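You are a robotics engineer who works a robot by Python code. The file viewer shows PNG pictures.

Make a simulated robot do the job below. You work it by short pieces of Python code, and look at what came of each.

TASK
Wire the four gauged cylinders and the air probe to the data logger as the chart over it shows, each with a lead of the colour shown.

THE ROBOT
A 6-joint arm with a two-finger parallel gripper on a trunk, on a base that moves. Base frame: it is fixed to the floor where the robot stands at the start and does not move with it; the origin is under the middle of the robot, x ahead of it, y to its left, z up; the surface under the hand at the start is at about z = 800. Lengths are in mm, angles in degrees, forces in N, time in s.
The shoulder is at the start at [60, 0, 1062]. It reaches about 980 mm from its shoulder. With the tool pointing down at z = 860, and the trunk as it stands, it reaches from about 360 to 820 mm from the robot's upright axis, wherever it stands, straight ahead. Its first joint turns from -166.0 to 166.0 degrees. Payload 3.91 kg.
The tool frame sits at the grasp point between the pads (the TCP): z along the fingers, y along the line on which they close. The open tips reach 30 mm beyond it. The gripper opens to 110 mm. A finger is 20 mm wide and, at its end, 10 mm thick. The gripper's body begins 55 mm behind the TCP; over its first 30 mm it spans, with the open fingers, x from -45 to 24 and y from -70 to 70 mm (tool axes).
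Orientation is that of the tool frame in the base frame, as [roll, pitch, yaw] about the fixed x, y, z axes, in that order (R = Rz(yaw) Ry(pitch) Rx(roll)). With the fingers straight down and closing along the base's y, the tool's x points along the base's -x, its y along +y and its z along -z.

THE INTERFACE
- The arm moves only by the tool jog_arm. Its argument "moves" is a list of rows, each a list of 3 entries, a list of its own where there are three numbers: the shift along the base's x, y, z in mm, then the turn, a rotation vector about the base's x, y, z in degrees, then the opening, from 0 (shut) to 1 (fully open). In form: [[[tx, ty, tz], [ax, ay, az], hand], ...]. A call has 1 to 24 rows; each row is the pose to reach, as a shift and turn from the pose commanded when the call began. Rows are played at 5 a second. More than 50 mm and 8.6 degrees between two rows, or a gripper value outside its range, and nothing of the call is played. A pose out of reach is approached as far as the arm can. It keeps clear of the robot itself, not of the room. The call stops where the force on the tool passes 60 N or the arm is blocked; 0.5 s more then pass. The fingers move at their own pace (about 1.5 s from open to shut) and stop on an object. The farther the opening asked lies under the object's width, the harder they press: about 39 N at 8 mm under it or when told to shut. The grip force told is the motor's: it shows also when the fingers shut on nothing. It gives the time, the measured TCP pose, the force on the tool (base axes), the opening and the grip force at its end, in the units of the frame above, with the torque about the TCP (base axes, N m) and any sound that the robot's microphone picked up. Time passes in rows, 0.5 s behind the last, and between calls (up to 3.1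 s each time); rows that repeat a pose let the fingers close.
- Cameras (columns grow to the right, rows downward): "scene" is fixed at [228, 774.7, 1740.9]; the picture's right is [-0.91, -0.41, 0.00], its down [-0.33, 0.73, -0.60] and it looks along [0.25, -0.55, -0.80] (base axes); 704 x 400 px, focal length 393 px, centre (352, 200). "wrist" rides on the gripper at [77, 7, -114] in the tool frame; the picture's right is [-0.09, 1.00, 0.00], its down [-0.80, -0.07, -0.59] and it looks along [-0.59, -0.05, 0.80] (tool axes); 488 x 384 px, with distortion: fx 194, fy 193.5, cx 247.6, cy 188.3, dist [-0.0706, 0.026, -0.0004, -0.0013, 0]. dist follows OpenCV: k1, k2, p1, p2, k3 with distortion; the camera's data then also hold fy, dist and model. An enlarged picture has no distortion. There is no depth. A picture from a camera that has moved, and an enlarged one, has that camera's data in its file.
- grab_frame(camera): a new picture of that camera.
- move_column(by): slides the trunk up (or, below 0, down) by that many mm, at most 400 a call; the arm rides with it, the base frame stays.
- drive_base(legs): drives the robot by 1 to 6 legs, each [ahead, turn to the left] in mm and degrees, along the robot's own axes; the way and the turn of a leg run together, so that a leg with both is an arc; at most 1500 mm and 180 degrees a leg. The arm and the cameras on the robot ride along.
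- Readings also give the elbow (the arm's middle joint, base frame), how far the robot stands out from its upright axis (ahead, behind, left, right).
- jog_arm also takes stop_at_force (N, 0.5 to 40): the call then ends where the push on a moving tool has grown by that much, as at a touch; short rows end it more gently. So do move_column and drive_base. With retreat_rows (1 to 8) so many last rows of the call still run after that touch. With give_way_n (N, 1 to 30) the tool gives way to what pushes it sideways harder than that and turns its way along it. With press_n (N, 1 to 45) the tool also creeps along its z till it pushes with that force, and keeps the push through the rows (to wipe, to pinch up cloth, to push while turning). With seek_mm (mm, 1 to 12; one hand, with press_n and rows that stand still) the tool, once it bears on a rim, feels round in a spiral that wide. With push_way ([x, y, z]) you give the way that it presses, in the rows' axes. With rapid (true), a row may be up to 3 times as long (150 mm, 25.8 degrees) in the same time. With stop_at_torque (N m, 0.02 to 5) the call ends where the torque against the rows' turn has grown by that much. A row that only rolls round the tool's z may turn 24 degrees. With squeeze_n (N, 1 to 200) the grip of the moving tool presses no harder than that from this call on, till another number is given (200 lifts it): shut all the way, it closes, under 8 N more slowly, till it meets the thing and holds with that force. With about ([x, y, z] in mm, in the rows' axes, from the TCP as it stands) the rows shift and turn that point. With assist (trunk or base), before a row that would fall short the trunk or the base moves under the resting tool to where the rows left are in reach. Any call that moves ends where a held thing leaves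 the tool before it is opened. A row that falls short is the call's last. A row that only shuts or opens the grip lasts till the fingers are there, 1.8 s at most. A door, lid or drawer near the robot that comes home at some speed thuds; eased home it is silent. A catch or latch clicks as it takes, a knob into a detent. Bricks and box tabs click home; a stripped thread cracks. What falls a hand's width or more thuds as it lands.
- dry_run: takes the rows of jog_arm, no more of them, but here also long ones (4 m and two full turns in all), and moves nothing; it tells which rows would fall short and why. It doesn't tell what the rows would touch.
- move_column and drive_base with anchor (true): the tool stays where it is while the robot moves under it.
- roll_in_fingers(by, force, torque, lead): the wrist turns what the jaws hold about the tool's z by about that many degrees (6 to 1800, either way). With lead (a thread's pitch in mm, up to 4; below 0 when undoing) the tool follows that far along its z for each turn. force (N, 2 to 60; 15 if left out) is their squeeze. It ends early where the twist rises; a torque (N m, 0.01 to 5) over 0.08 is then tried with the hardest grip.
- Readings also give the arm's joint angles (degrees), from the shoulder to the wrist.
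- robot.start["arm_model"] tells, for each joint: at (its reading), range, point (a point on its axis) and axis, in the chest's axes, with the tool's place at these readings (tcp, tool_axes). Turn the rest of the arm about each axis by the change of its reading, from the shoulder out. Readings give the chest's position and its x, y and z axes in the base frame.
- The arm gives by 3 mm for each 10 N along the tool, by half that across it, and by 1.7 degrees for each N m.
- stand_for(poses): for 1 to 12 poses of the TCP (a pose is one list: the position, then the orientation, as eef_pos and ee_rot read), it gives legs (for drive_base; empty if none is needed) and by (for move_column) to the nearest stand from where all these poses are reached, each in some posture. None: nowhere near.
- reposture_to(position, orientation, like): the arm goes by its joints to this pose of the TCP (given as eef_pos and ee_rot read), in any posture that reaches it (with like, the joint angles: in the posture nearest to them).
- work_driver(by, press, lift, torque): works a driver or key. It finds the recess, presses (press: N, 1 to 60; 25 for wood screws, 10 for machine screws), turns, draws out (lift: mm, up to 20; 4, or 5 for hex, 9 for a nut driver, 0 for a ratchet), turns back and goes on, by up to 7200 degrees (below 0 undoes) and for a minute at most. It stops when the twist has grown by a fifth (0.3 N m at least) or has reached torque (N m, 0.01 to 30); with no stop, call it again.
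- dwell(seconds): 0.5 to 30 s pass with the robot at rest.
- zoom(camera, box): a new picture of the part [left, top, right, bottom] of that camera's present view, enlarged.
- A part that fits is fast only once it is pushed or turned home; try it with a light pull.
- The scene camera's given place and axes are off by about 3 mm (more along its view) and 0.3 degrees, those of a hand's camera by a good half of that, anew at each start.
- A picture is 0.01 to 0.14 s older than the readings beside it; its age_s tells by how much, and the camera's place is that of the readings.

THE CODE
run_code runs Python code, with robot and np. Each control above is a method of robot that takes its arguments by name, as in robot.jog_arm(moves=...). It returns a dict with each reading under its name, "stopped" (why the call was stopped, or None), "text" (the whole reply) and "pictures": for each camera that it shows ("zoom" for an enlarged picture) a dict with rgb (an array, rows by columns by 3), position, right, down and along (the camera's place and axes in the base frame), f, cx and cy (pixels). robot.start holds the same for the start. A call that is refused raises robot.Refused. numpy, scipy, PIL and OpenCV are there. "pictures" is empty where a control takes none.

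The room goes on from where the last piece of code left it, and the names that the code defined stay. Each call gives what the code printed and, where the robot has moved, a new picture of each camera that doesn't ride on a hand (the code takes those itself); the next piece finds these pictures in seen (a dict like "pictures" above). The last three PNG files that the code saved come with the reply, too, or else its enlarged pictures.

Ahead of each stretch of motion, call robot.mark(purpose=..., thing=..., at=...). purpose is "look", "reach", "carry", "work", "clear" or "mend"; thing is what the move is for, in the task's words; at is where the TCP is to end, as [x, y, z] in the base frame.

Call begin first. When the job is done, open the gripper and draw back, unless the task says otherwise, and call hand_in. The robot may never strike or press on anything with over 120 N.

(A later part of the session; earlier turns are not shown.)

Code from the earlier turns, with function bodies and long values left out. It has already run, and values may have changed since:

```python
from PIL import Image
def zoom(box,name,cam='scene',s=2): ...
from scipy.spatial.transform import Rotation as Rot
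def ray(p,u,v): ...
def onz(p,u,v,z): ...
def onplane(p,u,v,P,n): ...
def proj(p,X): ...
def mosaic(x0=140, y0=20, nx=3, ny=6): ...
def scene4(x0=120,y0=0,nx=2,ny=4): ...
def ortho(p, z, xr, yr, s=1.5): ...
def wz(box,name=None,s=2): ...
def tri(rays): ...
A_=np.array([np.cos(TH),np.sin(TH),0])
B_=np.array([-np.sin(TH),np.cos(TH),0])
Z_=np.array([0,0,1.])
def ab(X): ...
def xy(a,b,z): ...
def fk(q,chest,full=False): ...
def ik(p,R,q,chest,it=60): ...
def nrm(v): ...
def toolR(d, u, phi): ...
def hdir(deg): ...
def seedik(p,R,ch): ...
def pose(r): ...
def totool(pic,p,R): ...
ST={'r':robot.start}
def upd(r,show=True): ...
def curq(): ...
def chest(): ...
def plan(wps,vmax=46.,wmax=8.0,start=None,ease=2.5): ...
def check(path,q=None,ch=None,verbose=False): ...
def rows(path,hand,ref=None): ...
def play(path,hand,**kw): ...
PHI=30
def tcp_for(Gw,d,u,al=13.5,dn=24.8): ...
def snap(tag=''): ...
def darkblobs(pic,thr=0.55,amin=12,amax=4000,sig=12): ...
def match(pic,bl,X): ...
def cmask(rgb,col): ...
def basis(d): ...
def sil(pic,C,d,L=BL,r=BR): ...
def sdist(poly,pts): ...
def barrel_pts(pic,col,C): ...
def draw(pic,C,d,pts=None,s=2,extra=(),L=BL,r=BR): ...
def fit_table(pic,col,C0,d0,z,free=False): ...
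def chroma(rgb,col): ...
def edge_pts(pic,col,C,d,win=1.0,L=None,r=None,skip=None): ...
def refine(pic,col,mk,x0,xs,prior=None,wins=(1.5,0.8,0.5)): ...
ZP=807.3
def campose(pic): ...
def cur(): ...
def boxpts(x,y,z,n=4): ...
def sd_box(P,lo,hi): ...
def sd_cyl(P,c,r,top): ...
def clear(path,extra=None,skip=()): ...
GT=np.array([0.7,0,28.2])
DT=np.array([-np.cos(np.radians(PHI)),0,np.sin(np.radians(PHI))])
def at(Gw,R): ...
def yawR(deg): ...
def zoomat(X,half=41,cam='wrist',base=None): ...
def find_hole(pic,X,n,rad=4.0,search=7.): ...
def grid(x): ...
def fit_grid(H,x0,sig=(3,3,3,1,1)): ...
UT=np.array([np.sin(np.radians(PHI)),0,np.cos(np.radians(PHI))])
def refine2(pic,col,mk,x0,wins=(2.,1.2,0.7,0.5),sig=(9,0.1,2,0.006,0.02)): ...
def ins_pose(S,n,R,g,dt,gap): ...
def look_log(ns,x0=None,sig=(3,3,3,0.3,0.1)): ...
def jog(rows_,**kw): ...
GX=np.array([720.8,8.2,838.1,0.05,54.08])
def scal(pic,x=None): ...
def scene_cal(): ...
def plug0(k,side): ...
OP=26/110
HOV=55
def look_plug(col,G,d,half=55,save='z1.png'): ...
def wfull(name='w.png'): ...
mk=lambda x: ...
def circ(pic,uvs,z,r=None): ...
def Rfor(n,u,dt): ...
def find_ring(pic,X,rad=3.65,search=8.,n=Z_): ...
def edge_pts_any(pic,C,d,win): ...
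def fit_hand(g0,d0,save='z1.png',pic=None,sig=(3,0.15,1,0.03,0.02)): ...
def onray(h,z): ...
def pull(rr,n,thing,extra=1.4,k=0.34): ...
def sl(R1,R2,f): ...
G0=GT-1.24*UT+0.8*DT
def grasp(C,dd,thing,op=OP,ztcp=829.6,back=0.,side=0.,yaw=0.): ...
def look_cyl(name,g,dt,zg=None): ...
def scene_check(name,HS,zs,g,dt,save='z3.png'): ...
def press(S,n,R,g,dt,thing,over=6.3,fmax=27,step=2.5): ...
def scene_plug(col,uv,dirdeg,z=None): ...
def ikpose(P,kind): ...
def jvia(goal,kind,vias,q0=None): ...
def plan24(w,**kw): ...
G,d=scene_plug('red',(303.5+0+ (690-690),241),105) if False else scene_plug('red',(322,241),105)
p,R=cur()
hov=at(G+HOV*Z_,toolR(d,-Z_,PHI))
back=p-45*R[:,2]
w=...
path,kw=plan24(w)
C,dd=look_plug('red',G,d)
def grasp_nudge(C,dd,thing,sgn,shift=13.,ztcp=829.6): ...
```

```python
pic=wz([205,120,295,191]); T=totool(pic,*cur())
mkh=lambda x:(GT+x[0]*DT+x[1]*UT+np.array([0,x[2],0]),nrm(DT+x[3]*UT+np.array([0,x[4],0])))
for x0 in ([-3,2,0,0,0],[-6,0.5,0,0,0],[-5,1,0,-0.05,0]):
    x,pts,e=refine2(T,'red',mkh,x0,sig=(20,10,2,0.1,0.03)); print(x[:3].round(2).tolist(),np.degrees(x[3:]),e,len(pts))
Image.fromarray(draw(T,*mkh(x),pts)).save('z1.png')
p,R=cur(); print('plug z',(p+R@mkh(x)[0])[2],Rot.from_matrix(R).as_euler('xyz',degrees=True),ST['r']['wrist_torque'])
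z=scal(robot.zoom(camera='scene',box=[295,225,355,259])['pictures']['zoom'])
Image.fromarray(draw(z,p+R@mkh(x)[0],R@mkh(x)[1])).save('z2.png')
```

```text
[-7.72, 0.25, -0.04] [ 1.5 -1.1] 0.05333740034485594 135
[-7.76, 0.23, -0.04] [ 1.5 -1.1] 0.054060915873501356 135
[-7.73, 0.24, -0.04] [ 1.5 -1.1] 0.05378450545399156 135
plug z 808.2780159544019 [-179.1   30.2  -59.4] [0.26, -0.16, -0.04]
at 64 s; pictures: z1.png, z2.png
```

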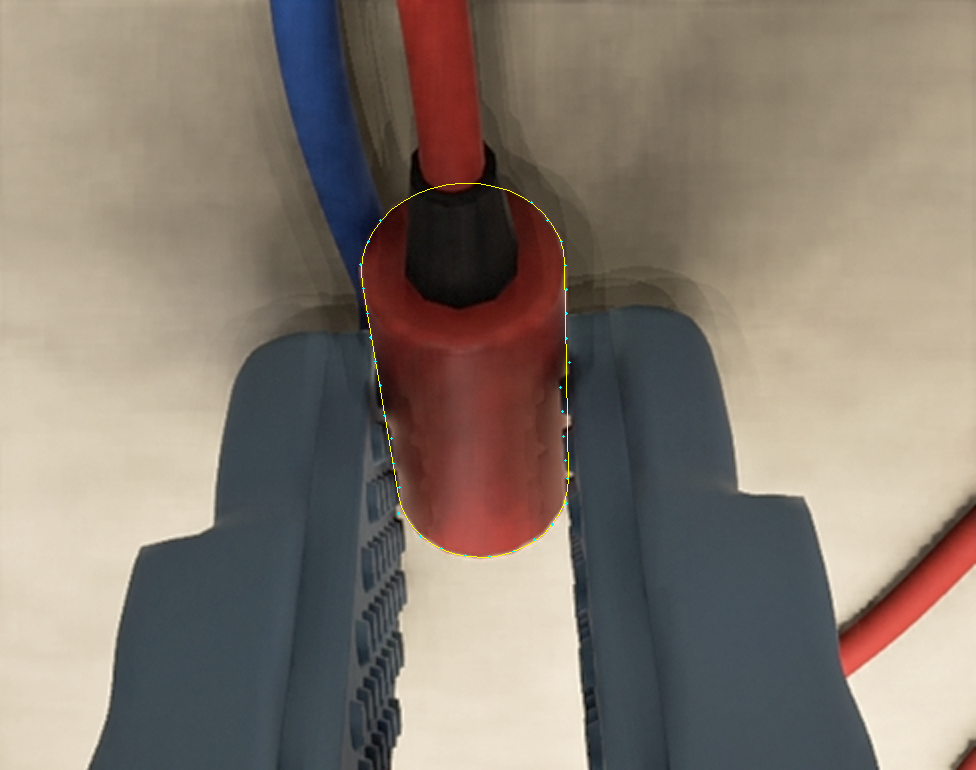

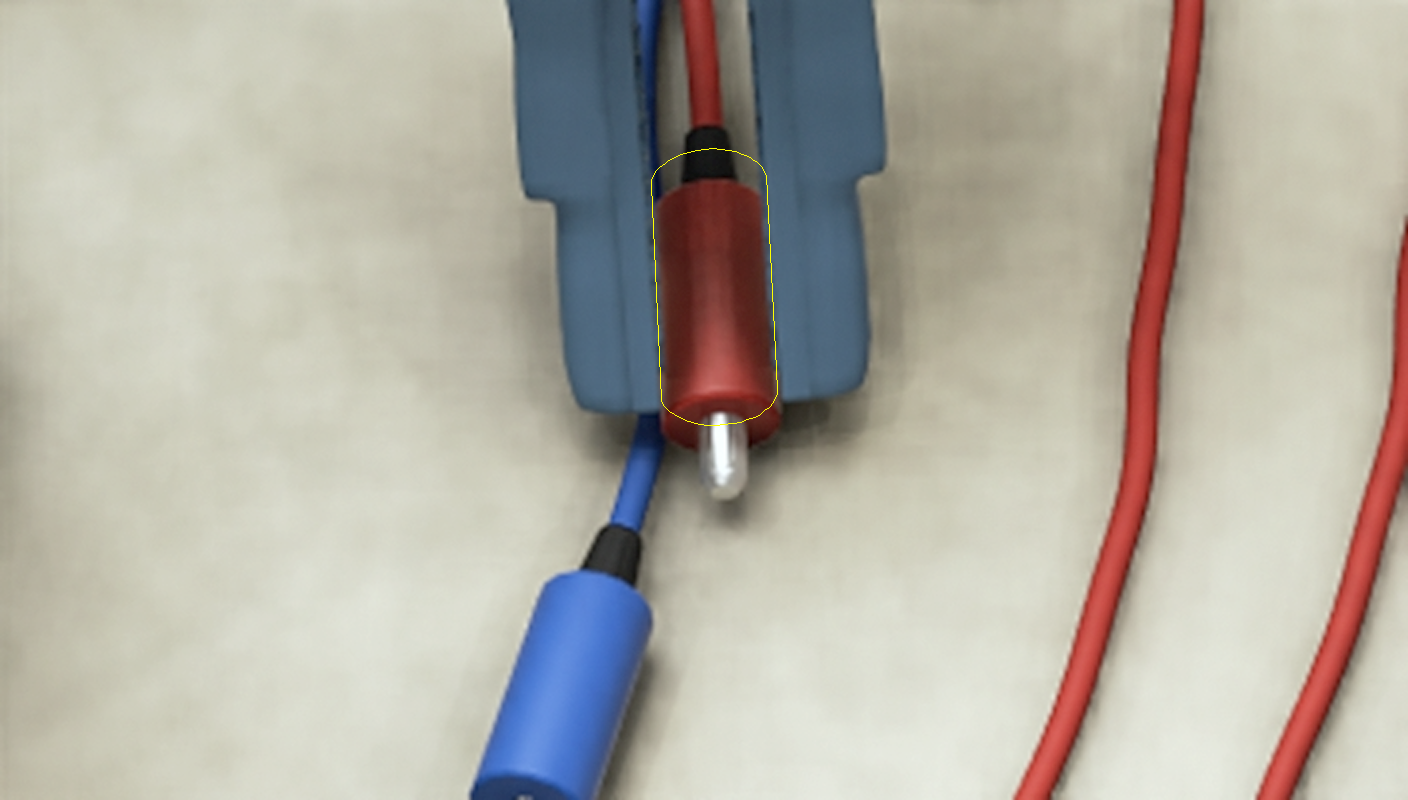

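```python
dh=nrm(np.r_[(R@DT)[:2],0]); rel=3.6*Z_+2.5*A_
robot.mark(purpose='mend',thing='regrip the red plug farther back',at=(p-7.5*dh).tolist())
rr=jog([(rel,0),(rel,19/110),(rel+1.5*Z_-3.5*dh,19/110),(rel+0.3*Z_-7.5*dh,19/110)])
pic=wz([205,120,295,191]); T=totool(pic,*cur())
best=None
for y0 in (-2,0,2):
  for a0 in (-3,1):
    x,pts,e=refine2(T,'red',mkh,[a0,1.3,y0,0,0],sig=(20,10,4,0.05,0.1)); sc=np.sum(np.abs(sdist(sil(T,*mkh(x)),pts))<1)
    if best is None or sc>best[0]: best=(sc,x,pts)
sc,x,pts=best; print(x[:3].round(2).tolist(),np.degrees(x[3:]),sc,len(pts))
Image.fromarray(draw(T,*mkh(x),pts)).save('z1.png'); p,R=cur(); print('plug z',(p+R@mkh(x)[0])[2],p[2])
```

```text
t 65.1 ab [597.1 124.7 834.1] F [-1.6  2.9  8. ] w 18.6 g 0.0 q [-19.0, 38.5, 0.0, 96.4, 36.4, 57.5, -125.2] stop None
    joints allow a turn about the tool's z of: [290.0, -40.0]
[-8.88, 0.41, 0.16] [ 1.7 -3.7] 112 118
plug z 809.3019789081409 834.4412910669939
at 65 s; pictures: scene, z1.png
```

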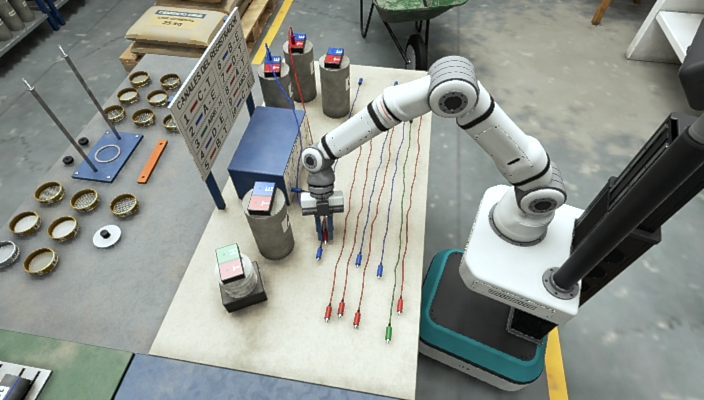

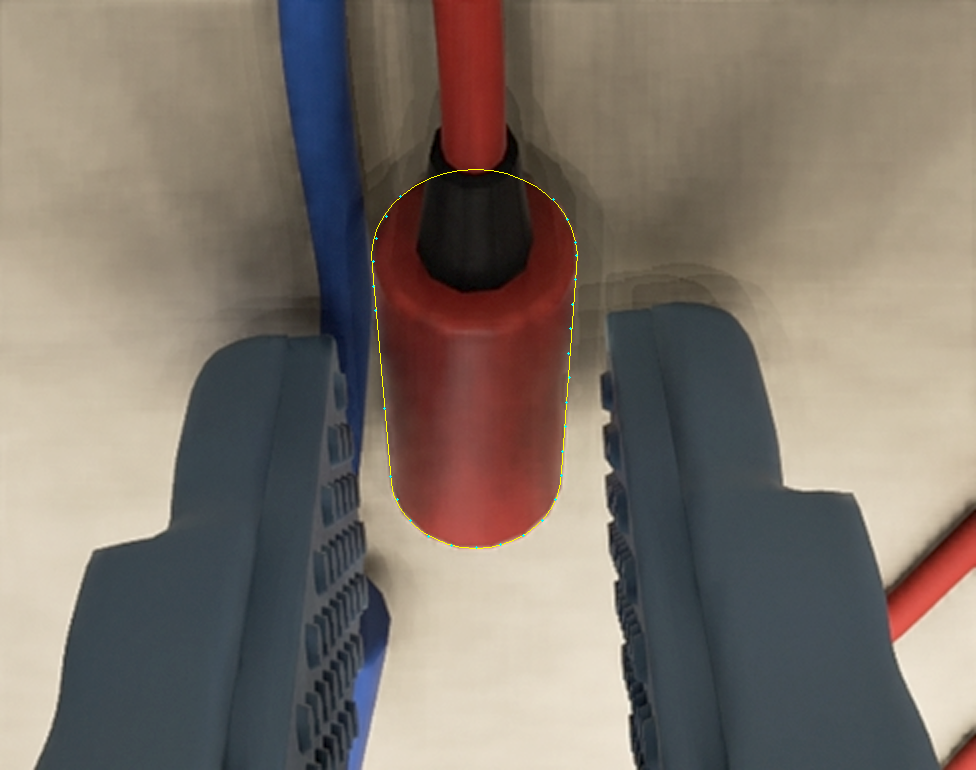

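```python
p,R=cur(); R2=yawR(98); tgt=xy(574,p@B_-35,833.3)
robot.mark(purpose='mend',thing='move the red plug off the blue cable and regrip',at=tgt.tolist())
path=[(p+1.0*Z_,R),(p+1.0*Z_,R)]+plan([(p+xy(-3,-4,11),R),((p+tgt)/2+13*Z_,sl(R,R2,.5)),(tgt+9*Z_,R2),(tgt+1.5*Z_,R2)],vmax=14,start=(p+Z_,R),ease=1.5)
n=len(path); d2=hdir(98)
path+=[(tgt+1.5*Z_,R2),(tgt+2.5*Z_-7*d2,R2)]
rr=play(path,[19/110]+[0]*(n-1)+[24/110]*2)
pic=wz([205,120,295,191]); T=totool(pic,*cur()); p,R=cur()
C,dd=look_plug('red',p+R@(GT+3*UT),d2,half=45)
```

```text
t 67.9 ab [575.6  81.2 830.3] F [-0.9 -0.2  0.4] w 24.2 g 0.0 q [-14.6, 34.8, 0.0, 103.8, 38.0, 53.0, -124.7] stop None
    joints allow a turn about the tool's z of: [290.0, -40.0]
plug [576.   95.1 807.3] moved [1.3 2.1 4. ] dir 106.7 e 0.081 132
at 68 s; pictures: scene, z1.png
```

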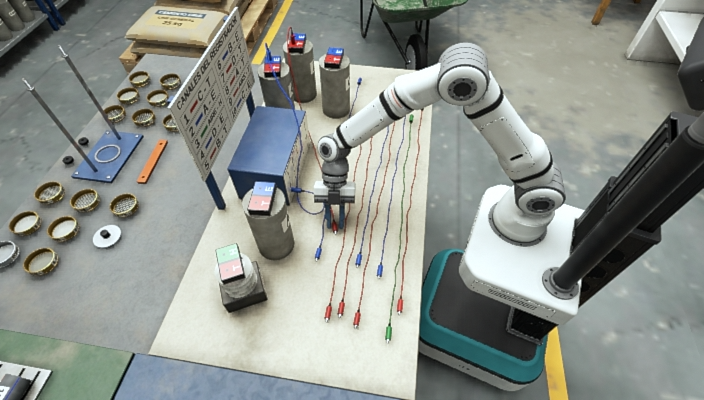

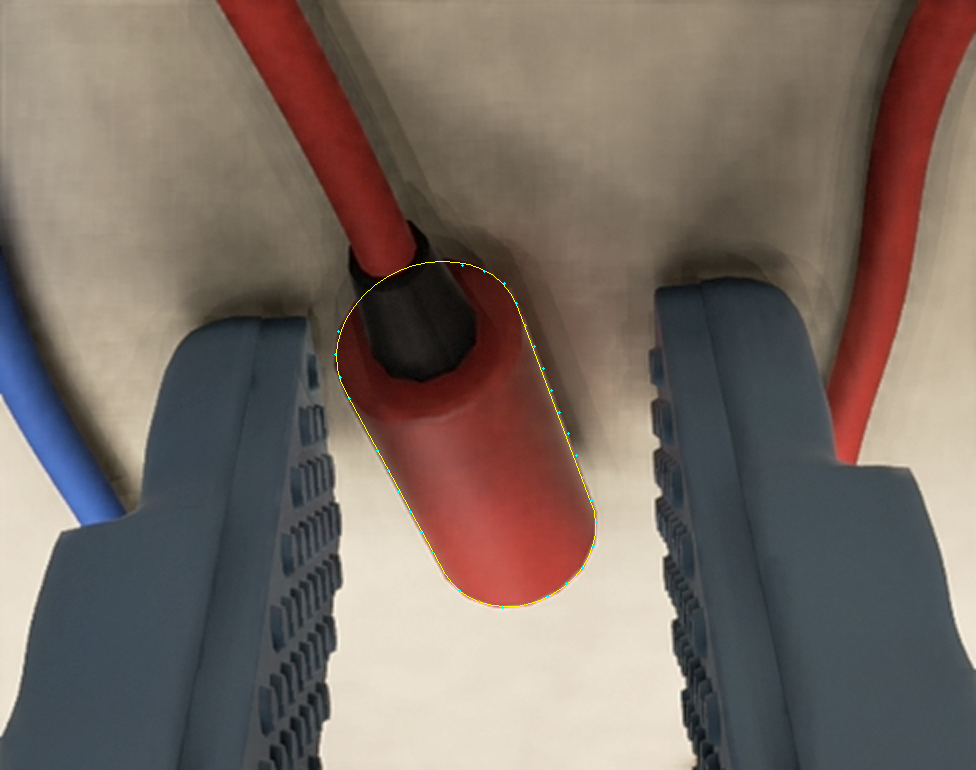

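```python
rr=jog([((0,0,0),0)])
def fit_grasp(col,save='z1.png',x0=(0.5,-0.8)):
    pic=wz([205,120,295,191]); T=totool(pic,*cur()); best=None
    for a0 in (-6,-2,2):
        x,pts,e=refine2(T,col,mkh,[x0[0]+a0,x0[1],0,0,0],sig=(20,2,1,0.004,0.03)); sc=np.sum(np.abs(sdist(sil(T,*mkh(x)),pts))<1)
        if best is None or sc>best[0]: best=(sc,x,pts)
    sc,x,pts=best; p,R=cur()
    print('grasp fit along %.2f down %.2f y %.2f'%tuple(x[:3]),np.degrees(x[3:]),sc,len(pts),'plug z %.1f'%(p+R@mkh(x)[0])[2])
    if save: Image.fromarray(draw(T,*mkh(x),pts)).save(save)
    return mkh(x)
g,dt=fit_grasp('red','z2.png')
p,R=cur(); Gd,nL=grid(GX); RL=Rfor(nL,-Z_,dt); pre=ins_pose(Gd[7],nL,RL,g,dt,30)
path=plan([(p+xy(3,-6,35),R),at(xy(610,30,895),yawR(60)),at(xy(645,-32,872),yawR(12)),pre])
ok,_=check(path); c=clear(path)
if ok and c>10 and (g-GT)@DT>-3 and 12<rr['width']<13.2:
    robot.mark(purpose='carry',thing='red lead to logger channel 7',at=pre[0].tolist())
    play(path,0); wfull(); wz([190,110,310,204],'z1.png'); zoom([270,150,376,210],'z3.png')
```

```text
t 68.7 ab [577.2  80.9 832.4] F [0.3 0.6 0.5] w 12.3 g 38.9 q [-14.6, 34.7, 0.0, 103.7, 37.9, 53.1, -124.6] stop None
    mean force: [0.23, -0.29, 0.19] | joints allow a turn about the tool's z of: [290.0, -40.0]
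grasp fit along 0.36 down -0.96 y -0.11 [-0. -0.] 90 111 plug z 807.1
rows 16 qmin [ -14.6   20.8  102.1    7.3   12.4 -124.6] qmax [ -8.   34.7 113.3  41.8  57.6  -9.9] max step [ 1.7  3.   1.8 10.2  4.4 17.2] err 0.0
clear [(33, ('fing', 'logger'), 15), (49, ('box', 'logger'), 15), (62, ('body', 'logger'), 15), (80, ('body', 'table'), 0), (81, ('cam', 'table'), 0)]
t 72.5 ab [662.7 -41.  865.1] F [ 0.7 -0.3 -0.1] w 12.3 g 39.3 q [-12.1, 28.5, 0.0, 108.4, 7.8, 13.5, -10.5] stop None
    joints allow a turn about the tool's z of: [180.0, -160.0]
z3.png {'f': 2610.1, 'cx': 544.6, 'cy': 332.8} (400, 704, 3)
at 72 s; pictures: scene, w.png, z1.png, z3.png
```

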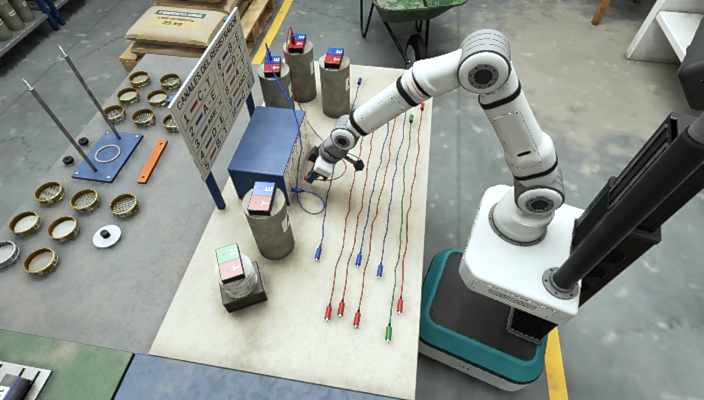

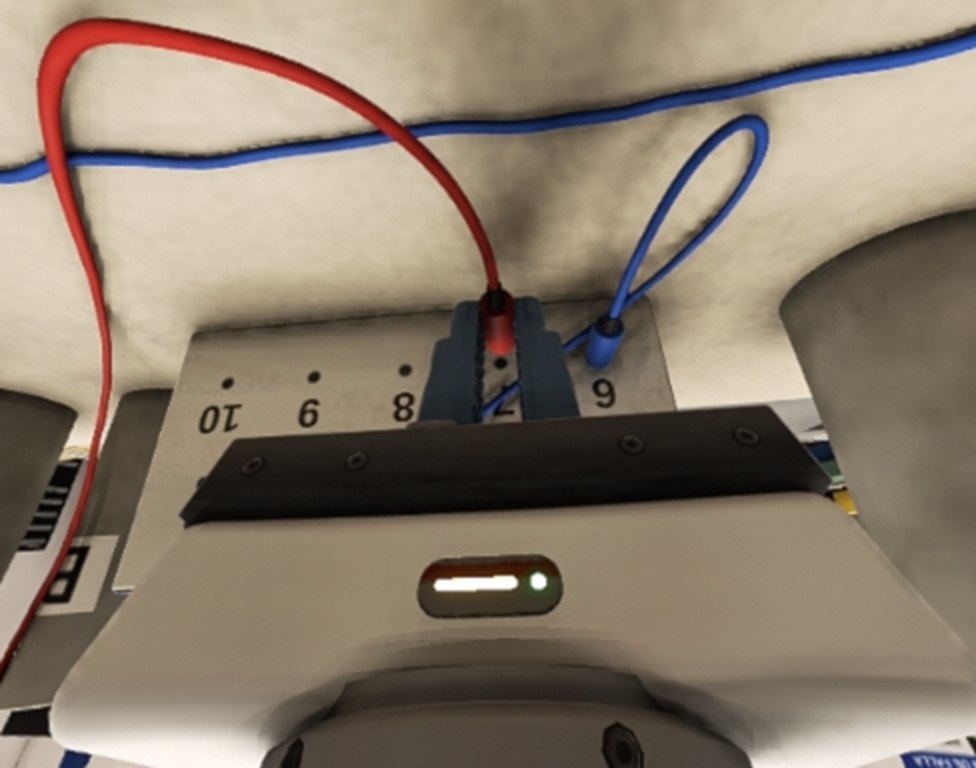

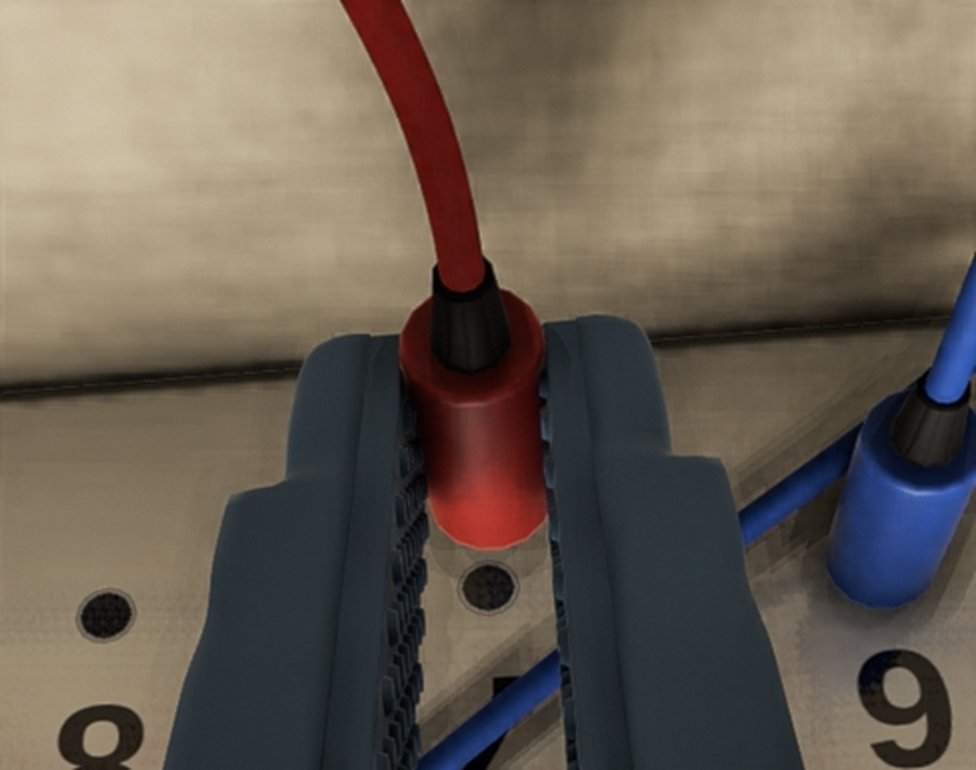

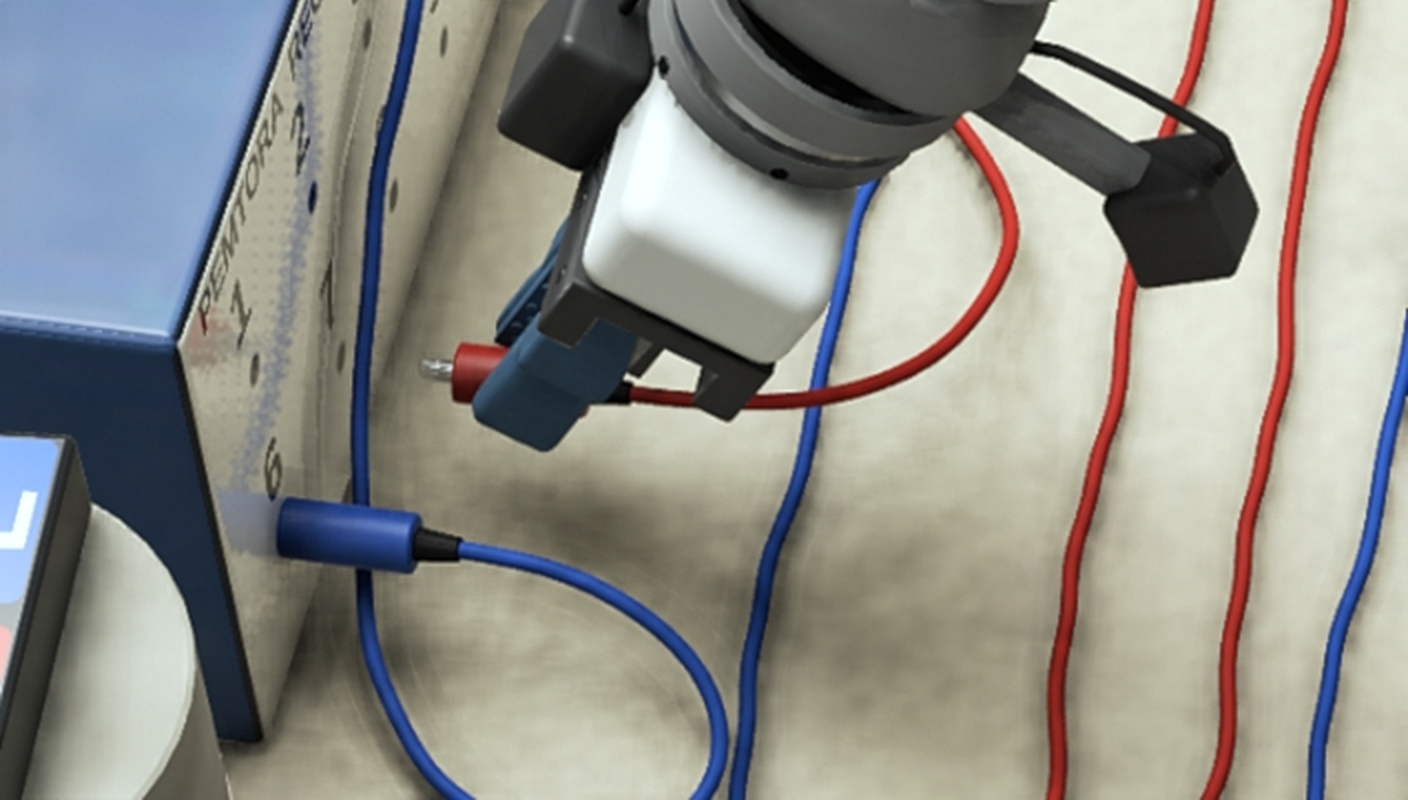

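```python
def log_insert(n,g,dt,col,over=6.0):
    X=look_log([k for k in range(1,11) if k not in DONE and k>5 or k in (5,) and k not in DONE] if False else NS); Gd,nL=grid(X)
    return Gd,nL
X=look_log([7,8,9,10]); Gd,nL=grid(X)
g,dt=fit_hand(g,dt,sig=(3,0.1,1,0.02,0.02))
RL=Rfor(nL,-Z_,dt)
rr=press(Gd[7],nL,RL,g,dt,'press red plug into logger channel 7',over=7.0,step=2.0)
if rr['snap'] and not rr['stopped']: r2=pull(rr,nL,'the plug in logger channel 7',extra=1.4,k=0.33)
zoom([280,160,346,198],'z3.png')
```

```text
holes [7, 8, 9, 10]
grid [721.53, 8.2, 836.69, -0.07, 54.08] rms 0.06
in hand: along -0.25 down 0.01 y -0.00 pitch 0.8 yaw 0.0 n 51 58
gap 27.9 lat [-0.  -1.5 -2.9] turn [ 0.  -1.2 -0.3]
t 75.7 ab [691.7 -43.  861.6] F [-18.    3.    1.8] w 12.3 g 38.6 q [-12.2, 32.2, 0.0, 102.7, 5.2, 15.6, -7.6] stop None
    joints allow a turn about the tool's z of: [180.0, -160.0] | heard: snap
at [-0.1 -0.5  0. ] snap True k 0.39
t 76.5 ab [690.6 -41.6 861.2] F [ 2.9 -2.   0.1] w 12.3 g 38.9 q [-12.3, 31.6, 0.0, 104.1, 4.9, 13.4, -7.0] stop None
    joints allow a turn about the tool's z of: [180.0, -160.0]
pull force 2.9
z3.png {'f': 4136.8, 'cx': 762.5, 'cy': 421.1} (400, 704, 3)
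at 76 s; pictures: scene, z1.png, z3.png
```

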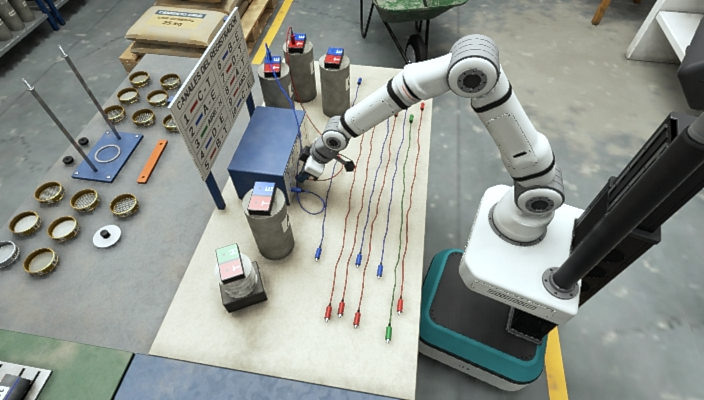

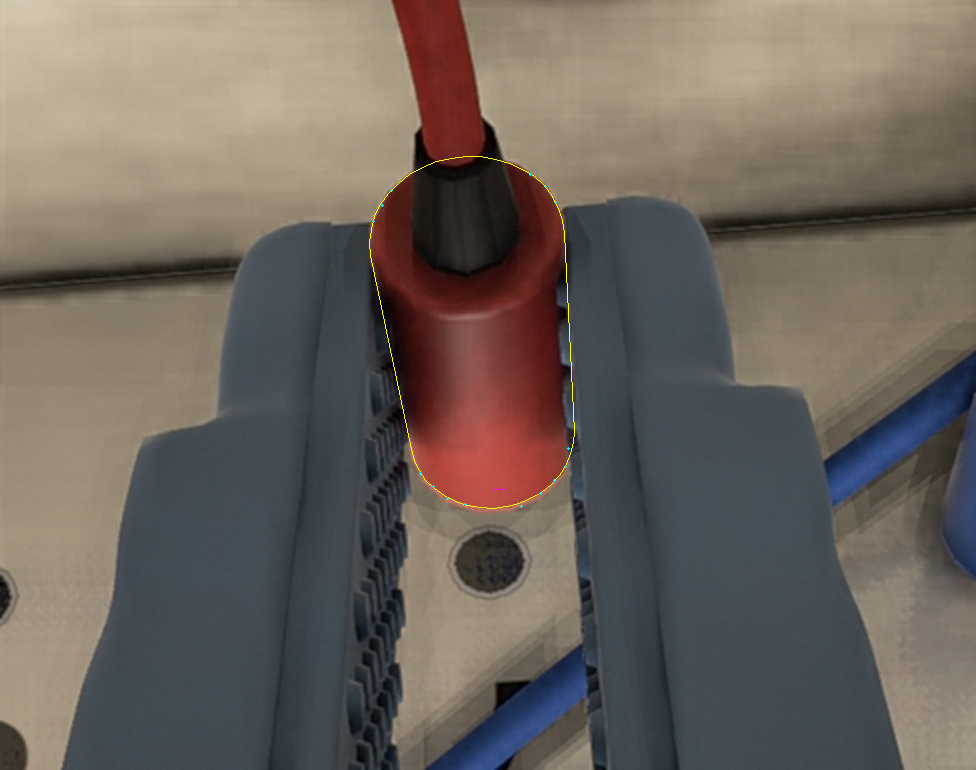

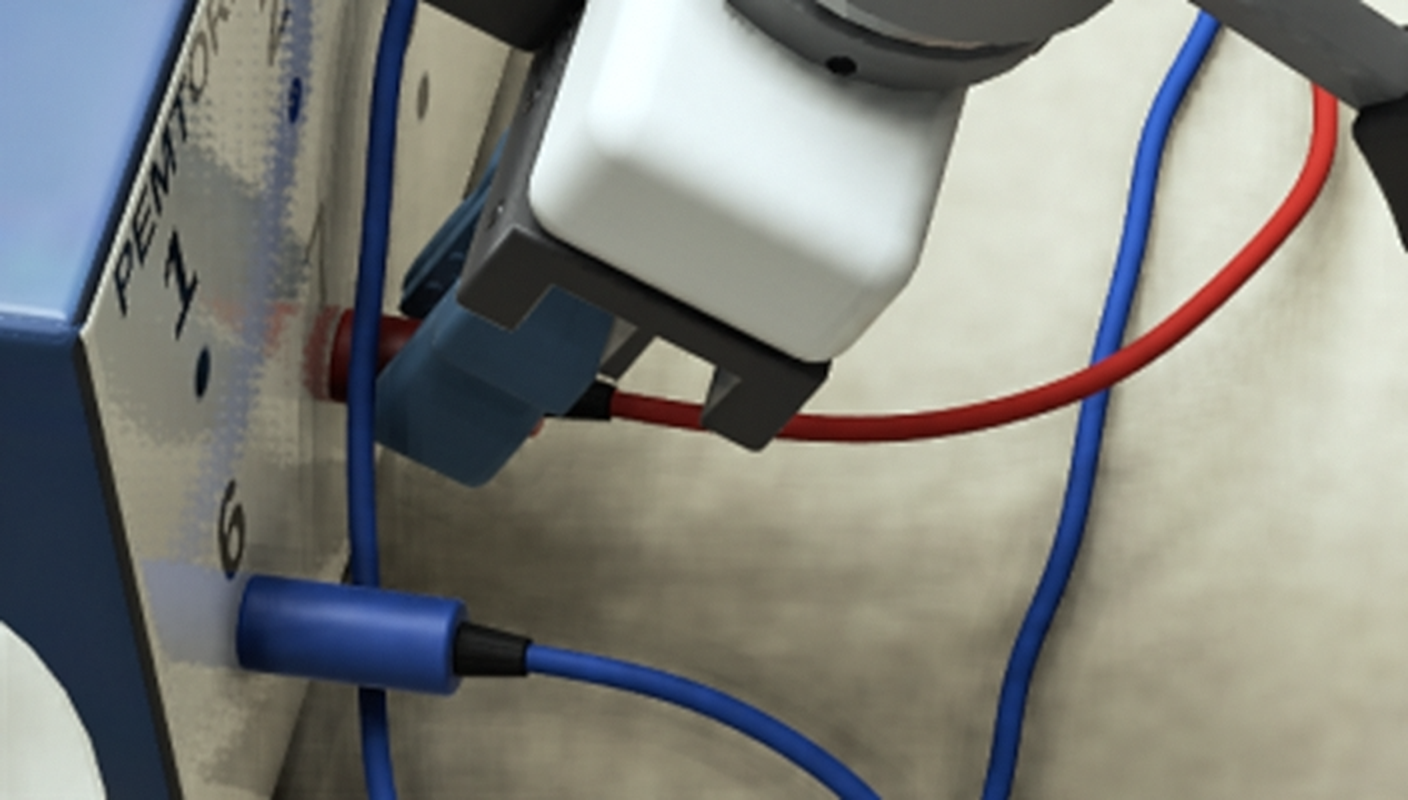

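```python
G,d=scene_plug('blue',(360,82),-88)
a0=np.degrees(np.arctan2(d@B_,d@A_))
for phi in (30,24,18):
    for yw in (0,8,14,20):
        R_=toolR(hdir(a0+yw),-Z_,phi); print(phi,yw,end=' '); clear([(G-R_@GT,R_)])
```

```text
scene plug [ 606.1 -578.9  807.3] dir -90 e 0.53
30 0 clear [(-14, ('wrist', 'C'), 0), (-10, ('cam', 'C'), 0), (36, ('body', 'C'), 0), (68, ('body', 'table'), 0), (68, ('cam', 'table'), 0)]
30 8 clear [(-6, ('wrist', 'C'), 0), (14, ('cam', 'C'), 0), (31, ('body', 'C'), 0), (68, ('body', 'table'), 0), (68, ('cam', 'table'), 0)]
30 14 clear [(6, ('wrist', 'C'), 0), (30, ('cam', 'C'), 0), (31, ('body', 'C'), 0), (68, ('body', 'table'), 0), (68, ('cam', 'table'), 0)]
30 20 clear [(17, ('wrist', 'C'), 0), (32, ('body', 'C'), 0), (45, ('cam', 'C'), 0), (68, ('body', 'table'), 0), (68, ('cam', 'table'), 0)]
24 0 clear [(-9, ('cam', 'C'), 0), (-1, ('wrist', 'C'), 0), (47, ('body', 'C'), 0), (74, ('body', 'table'), 0), (84, ('cam', 'table'), 0)]
24 8 clear [(7, ('wrist', 'C'), 0), (14, ('cam', 'C'), 0), (42, ('body', 'C'), 0), (74, ('body', 'table'), 0), (84, ('cam', 'table'), 0)]
24 14 clear [(14, ('wrist', 'C'), 0), (30, ('cam', 'C'), 0), (40, ('body', 'C'), 0), (74, ('body', 'table'), 0), (84, ('cam', 'table'), 0)]
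24 20 clear [(23, ('wrist', 'C'), 0), (40, ('body', 'C'), 0), (45, ('cam', 'C'), 0), (74, ('body', 'table'), 0), (84, ('cam', 'table'), 0)]
18 0 clear [(-5, ('cam', 'C'), 0), (16, ('wrist', 'C'), 0), (59, ('body', 'C'), 0), (79, ('body', 'table'), 0), (93, ('fing', 'C'), 0)]
18 8 clear [(14, ('cam', 'C'), 0), (24, ('wrist', 'C'), 0), (53, ('body', 'C'), 0), (79, ('body', 'table'), 0), (92, ('fing', 'C'), 0)]
18 14 clear [(27, ('wrist', 'C'), 0), (30, ('cam', 'C'), 0), (51, ('body', 'C'), 0), (79, ('body', 'table'), 0), (92, ('fing', 'C'), 0)]
18 20 clear [(32, ('wrist', 'C'), 0), (45, ('cam', 'C'), 0), (49, ('body', 'C'), 0), (79, ('body', 'table'), 0), (92, ('fing', 'C'), 0)]
at 76 s; pictures: 192_zoom.png
```

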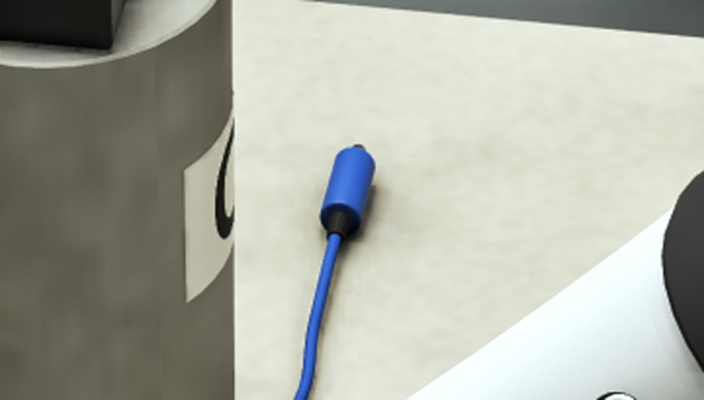

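```python
def set_phi(phi):
    global PHI,GT,DT,UT,ZTC,AL
    PHI=phi; f=np.radians(phi); c,s=np.cos(f),np.sin(f)
    DT=np.array([-c,0,s]); UT=np.array([s,0,c]); ZTC=830.6+(30*c+10*s-30.98); AL=30*s+10*c-10.16
    GT=AL*DT+(ZTC-807.3+1.24)*UT
def grasp(C,dd,thing,op=OP,dz=-0.8,back=0.,side=0.,yaw=0.):
    dd=Rot.from_rotvec(np.radians(yaw)*Z_).apply(dd)
    R=toolR(dd,-Z_,PHI); pt=C-(AL+0.8+back)*dd+side*np.cross(Z_,dd); pt[2]=ZTC+dz
    p,_=cur(); h=p[2]-pt[2]
    path=plan([(pt+min(22,0.45*h)*Z_,R),(pt+4*Z_,R)],vmax=22,ease=2)+[(pt+1*Z_,R),(pt,R),(pt,R)]
    clear([path[-1]])
    robot.mark(purpose='reach',thing=thing,at=pt.tolist())
    rr=play(path,[op]*(len(path)-1)+[0]); print('grasp off',ab(cur()[0]-pt))
    return rr
set_phi(30); print(GT); set_phi(20); print(GT,ZTC,AL)
p,R=cur(); hov=at(G+HOV*Z_,yawR(a0+14)); back=p+xy(-25,0,45)
path=plan([(back,R),at(xy(585,-150,945),yawR(-25)),at(xy(540,-370,935),yawR(-58)),at(xy(580,-535,890),yawR(-74)),hov])
ok,_=check(path); c=clear(path[2:])
if ok and c>12:
    robot.mark(purpose='clear',thing='plug in logger channel 7',at=back.tolist())
    jog([((0,0,0),24/110)])
    robot.mark(purpose='reach',thing='second blue lead, plug for logger channel 2',at=at(G,hov[1])[0].tolist())
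    play(path,[24/110]*4+[32/110]*(len(path)-4)); wfull(); C,dd=look_plug('blue',G,d)
```

```text
[ 0.6  0.  28. ]
[-0.3  0.  26.9] 831.2309800568339 9.497530507629147
rows 17 qmin [-12.5  14.2  50.2 -13.6  13.4  -7. ] qmax [ 27.5  55.9 109.6   4.9  57.7  39.3] max step [ 4.5  7.5 11.2  3.9  6.7  7.8] err 0.0
clear [(22, ('body', 'C'), 11), (30, ('cam', 'C'), 14), (41, ('wrist', 'C'), 12), (54, ('fing', 'C'), 9), (54, ('fing', 'logger'), 0)]
t 77.0 ab [688.9 -41.  862.1] F [ 0.   0.9 -0.5] w 24.2 g 0.0 q [-12.4, 31.5, 0.0, 104.2, 4.6, 13.3, -6.7] stop None
    mean force: [1.34, -0.14, 0.56] | joints allow a turn about the tool's z of: [180.0, -160.0]
t 80.9 ab [ 605.1 -571.2  887.9] F [-0.5  1.  -0.2] w 32.2 g 0.0 q [27.5, 56.2, 0.0, 49.6, -12.8, 58.0, 39.1] stop None
    joints allow a turn about the tool's z of: [130.0, -210.0]
plug [ 610.  -575.4  807.3] moved [3.9 3.5 0. ] dir -90.7 e 0.050 143
at 81 s; pictures: scene, w.png, z1.png
```

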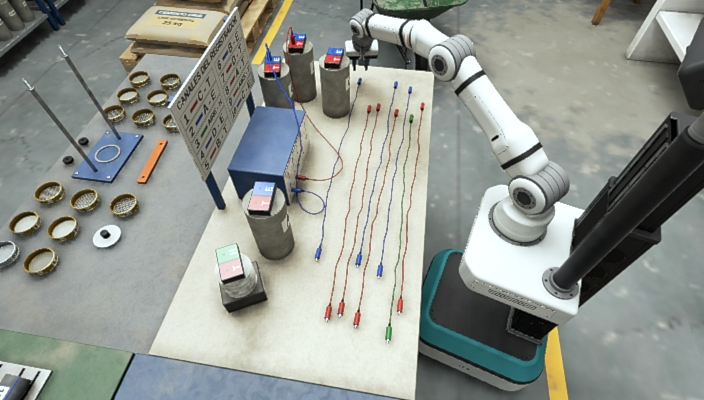

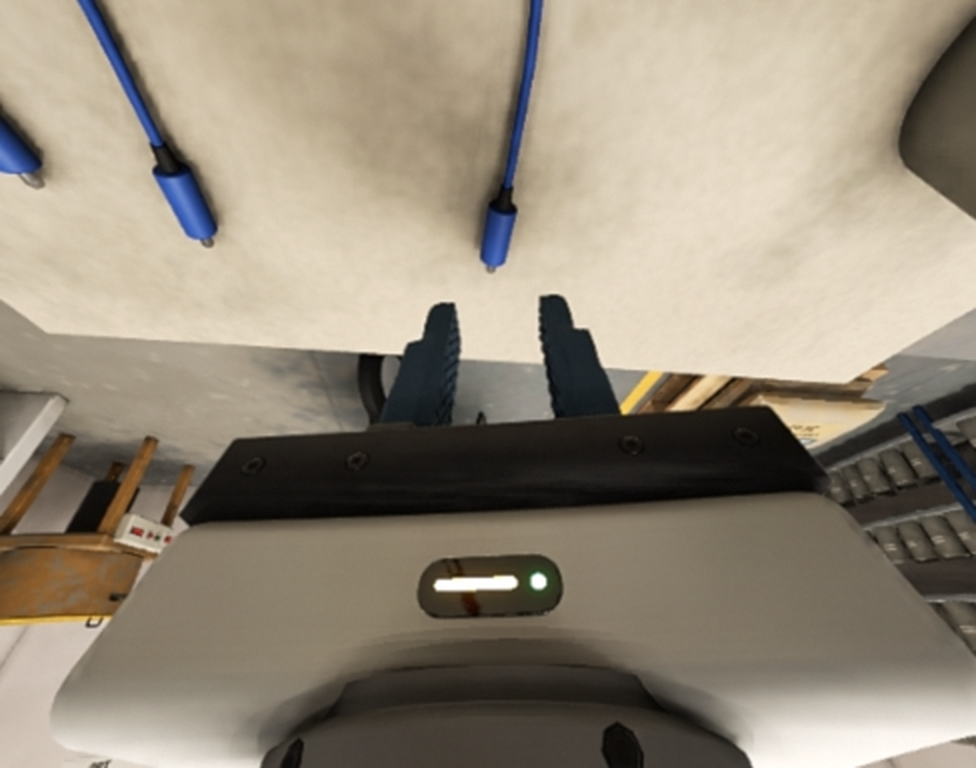

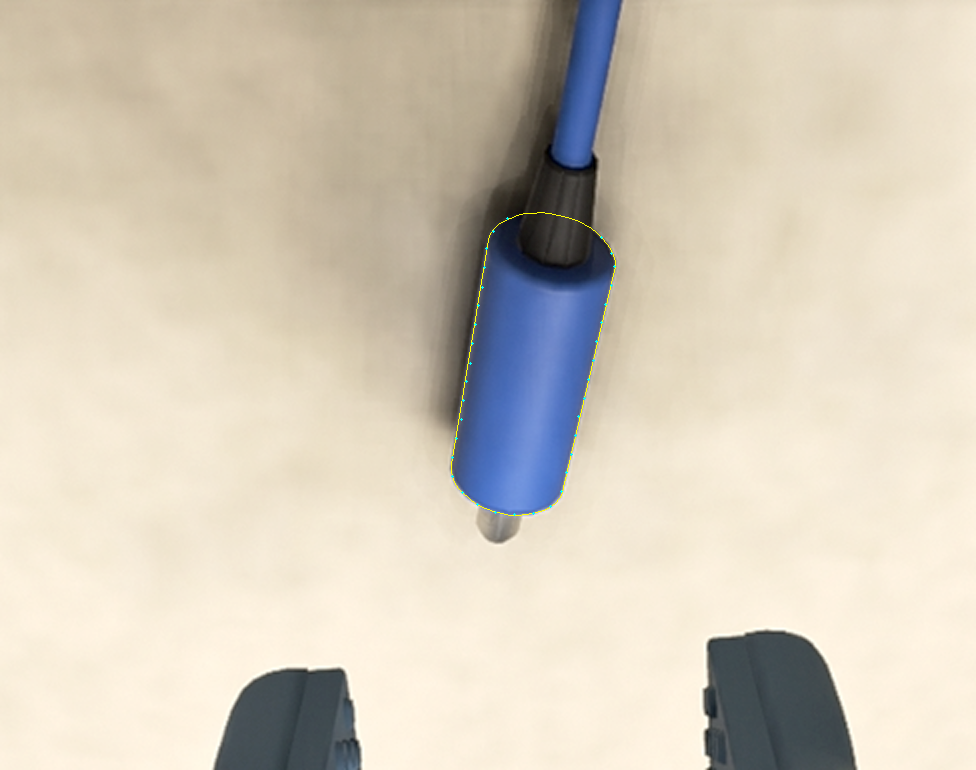

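```python
rr=grasp(C,dd,'second blue lead, plug for logger channel 2',op=32/110,yaw=15.5)
g,dt=fit_grasp('blue','z2.png')
p,R=cur(); Gd,nL=grid(GX); RL=Rfor(nL,-Z_,dt); pre=ins_pose(Gd[2],nL,RL,g,dt,30)
path=plan([(p+xy(-12,12,35),R),at(xy(550,-450,900),yawR(-62)),at(xy(545,-300,935),yawR(-40)),at(xy(625,-100,925),yawR(-10)),pre])
ok,_=check(path); c=clear(path)
if ok and c>12 and (g-GT)@DT>-3 and 12<rr['width']<13.2:
    robot.mark(purpose='carry',thing='blue lead to logger channel 2',at=pre[0].tolist())
    play(path,0); wfull(); zoom([250,100,410,280],'z3.png')
```

```text
clear [(17, ('wrist', 'C'), 0), (29, ('cam', 'C'), 0), (41, ('body', 'C'), 0), (74, ('body', 'table'), 0), (84, ('fing', 'C'), 0)]
t 83.0 ab [ 607.2 -566.6  831.7] F [ 0.7 -0.1  3. ] w 12.5 g 38.7 q [27.3, 58.5, 0.0, 54.0, -13.7, 51.2, 39.7] stop None
    joints allow a turn about the tool's z of: [130.0, -210.0]
grasp off [ 0.1 -1.   0.3]
grasp fit along 4.46 down 0.93 y -0.45 [-0.1  0.2] 69 90 plug z 804.6
rows 16 qmin [-12.3  16.1  54.  -13.7  34.5  -3.8] qmax [ 27.3  58.5 108.1   1.6  51.8  39.8] max step [ 4.5  7.6 10.7  1.7  3.7  4.9] err 0.0
clear [(20, ('wrist', 'C'), 0), (23, ('body', 'C'), 2), (32, ('cam', 'C'), 0), (36, ('fing', 'logger'), 15), (52, ('fing', 'C'), 4)]
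t 86.8 ab [660.6 -42.2 918.9] F [-0.1 -0.1 -0.4] w 12.4 g 38.8 q [-12.5, 26.2, 0.0, 99.5, 1.0, 34.3, -3.4] stop None
    joints allow a turn about the tool's z of: [170.0, -170.0]
z3.png {'f': 873.3, 'cx': 400.9, 'cy': 222.2} (400, 704, 3)
at 87 s; pictures: scene, z2.png, w.png, z3.png
```

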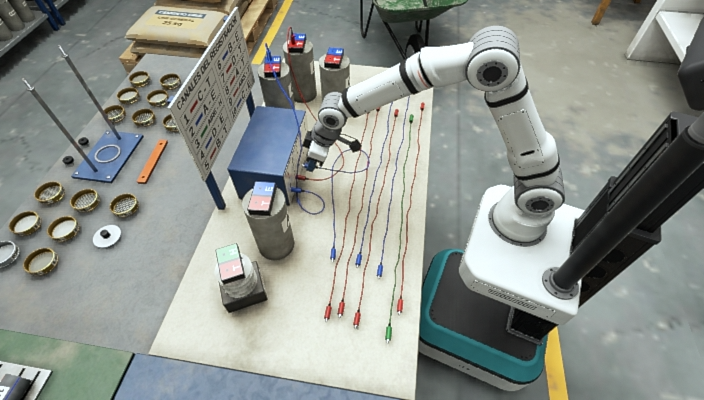

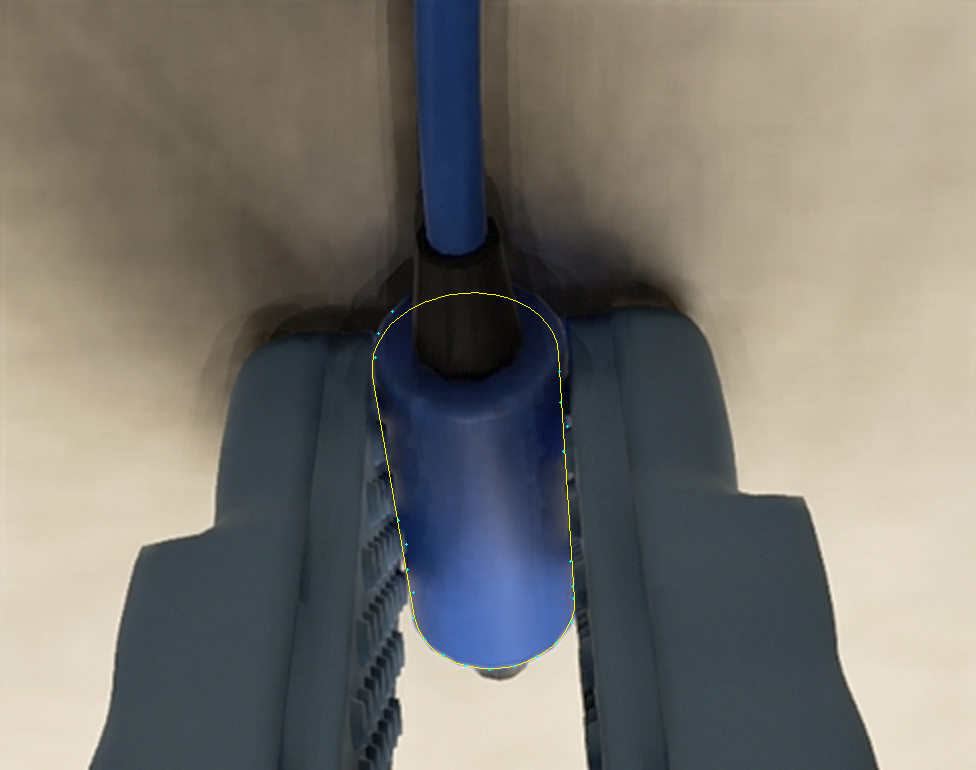

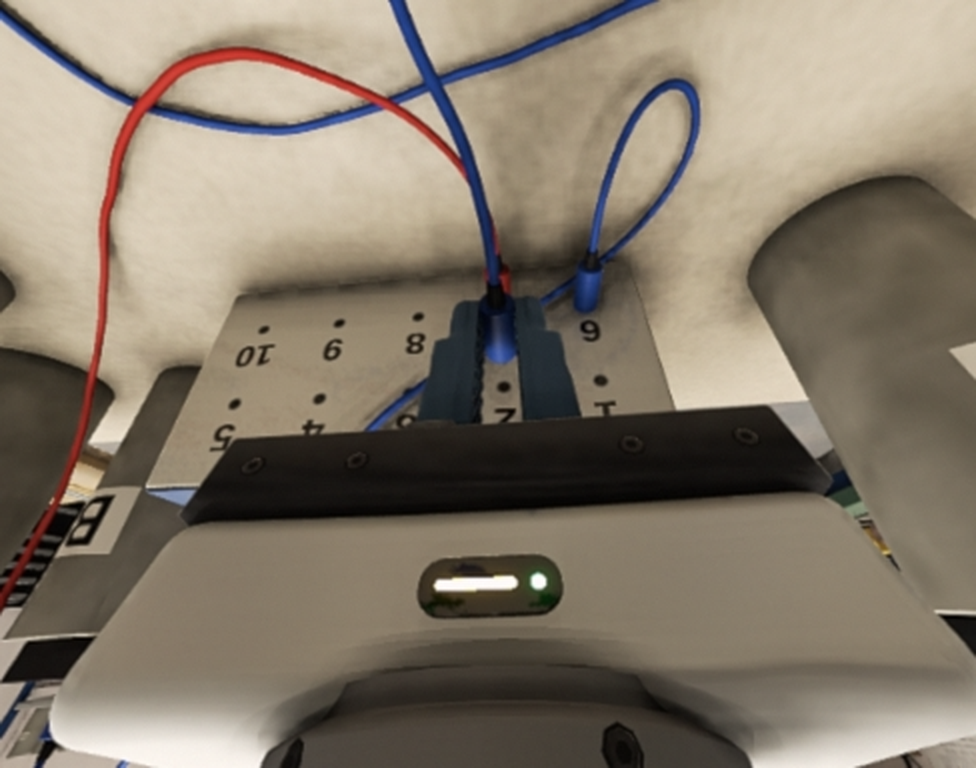

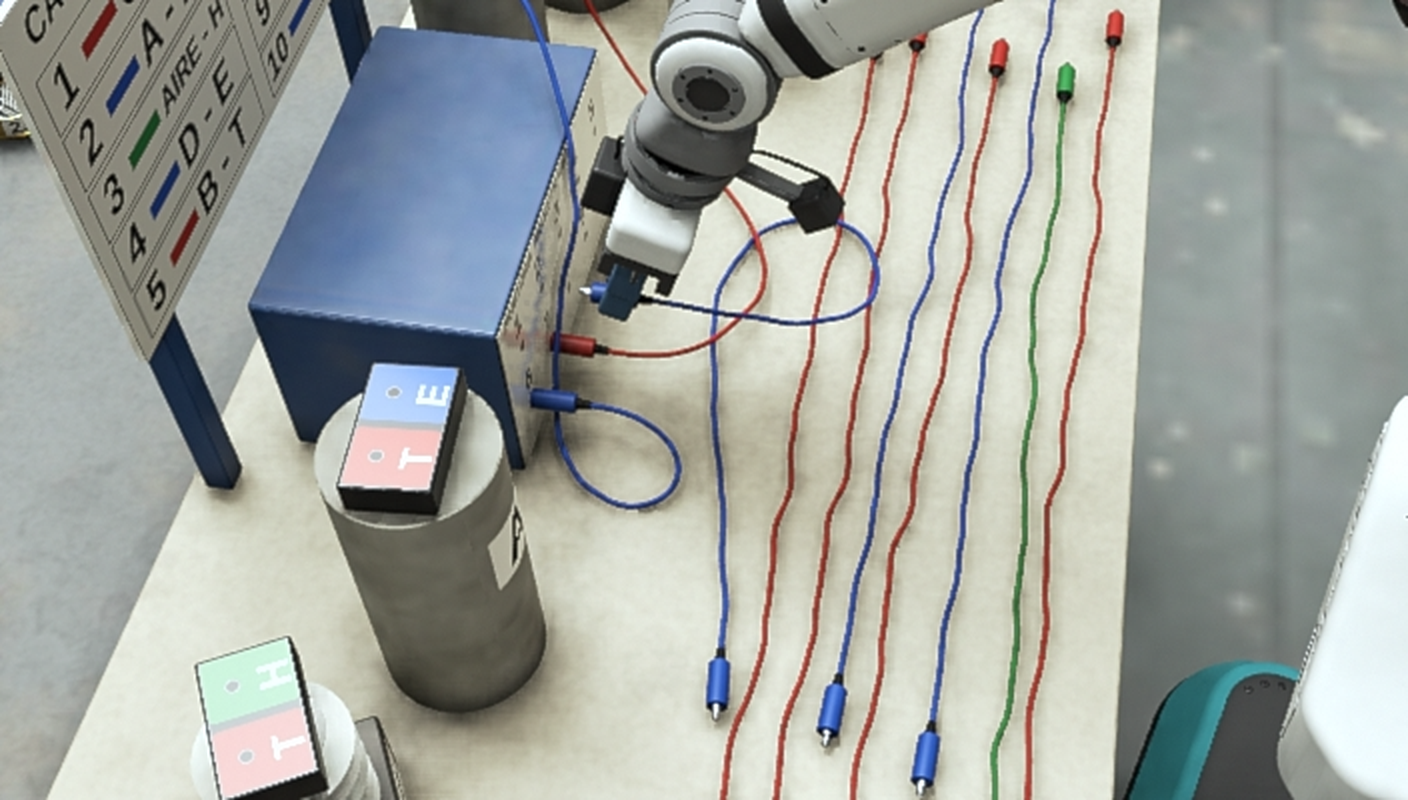

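```python
g,dt=fit_hand(GT-1.24*UT+1.5*DT,DT,sig=(3,0.15,1,0.01,0.02))
X=look_log([1,2,4,5,8,9,10]); Gd,nL=grid(X)
```

```text
in hand: along -0.55 down -0.02 y -0.33 pitch -0.3 yaw -0.4 n 43 50
holes [1, 2, 4, 5, 8, 9, 10]
grid [719.24, 8.97, 838.42, -0.07, 54.11] rms 0.09
at 87 s; pictures: z1.png
```

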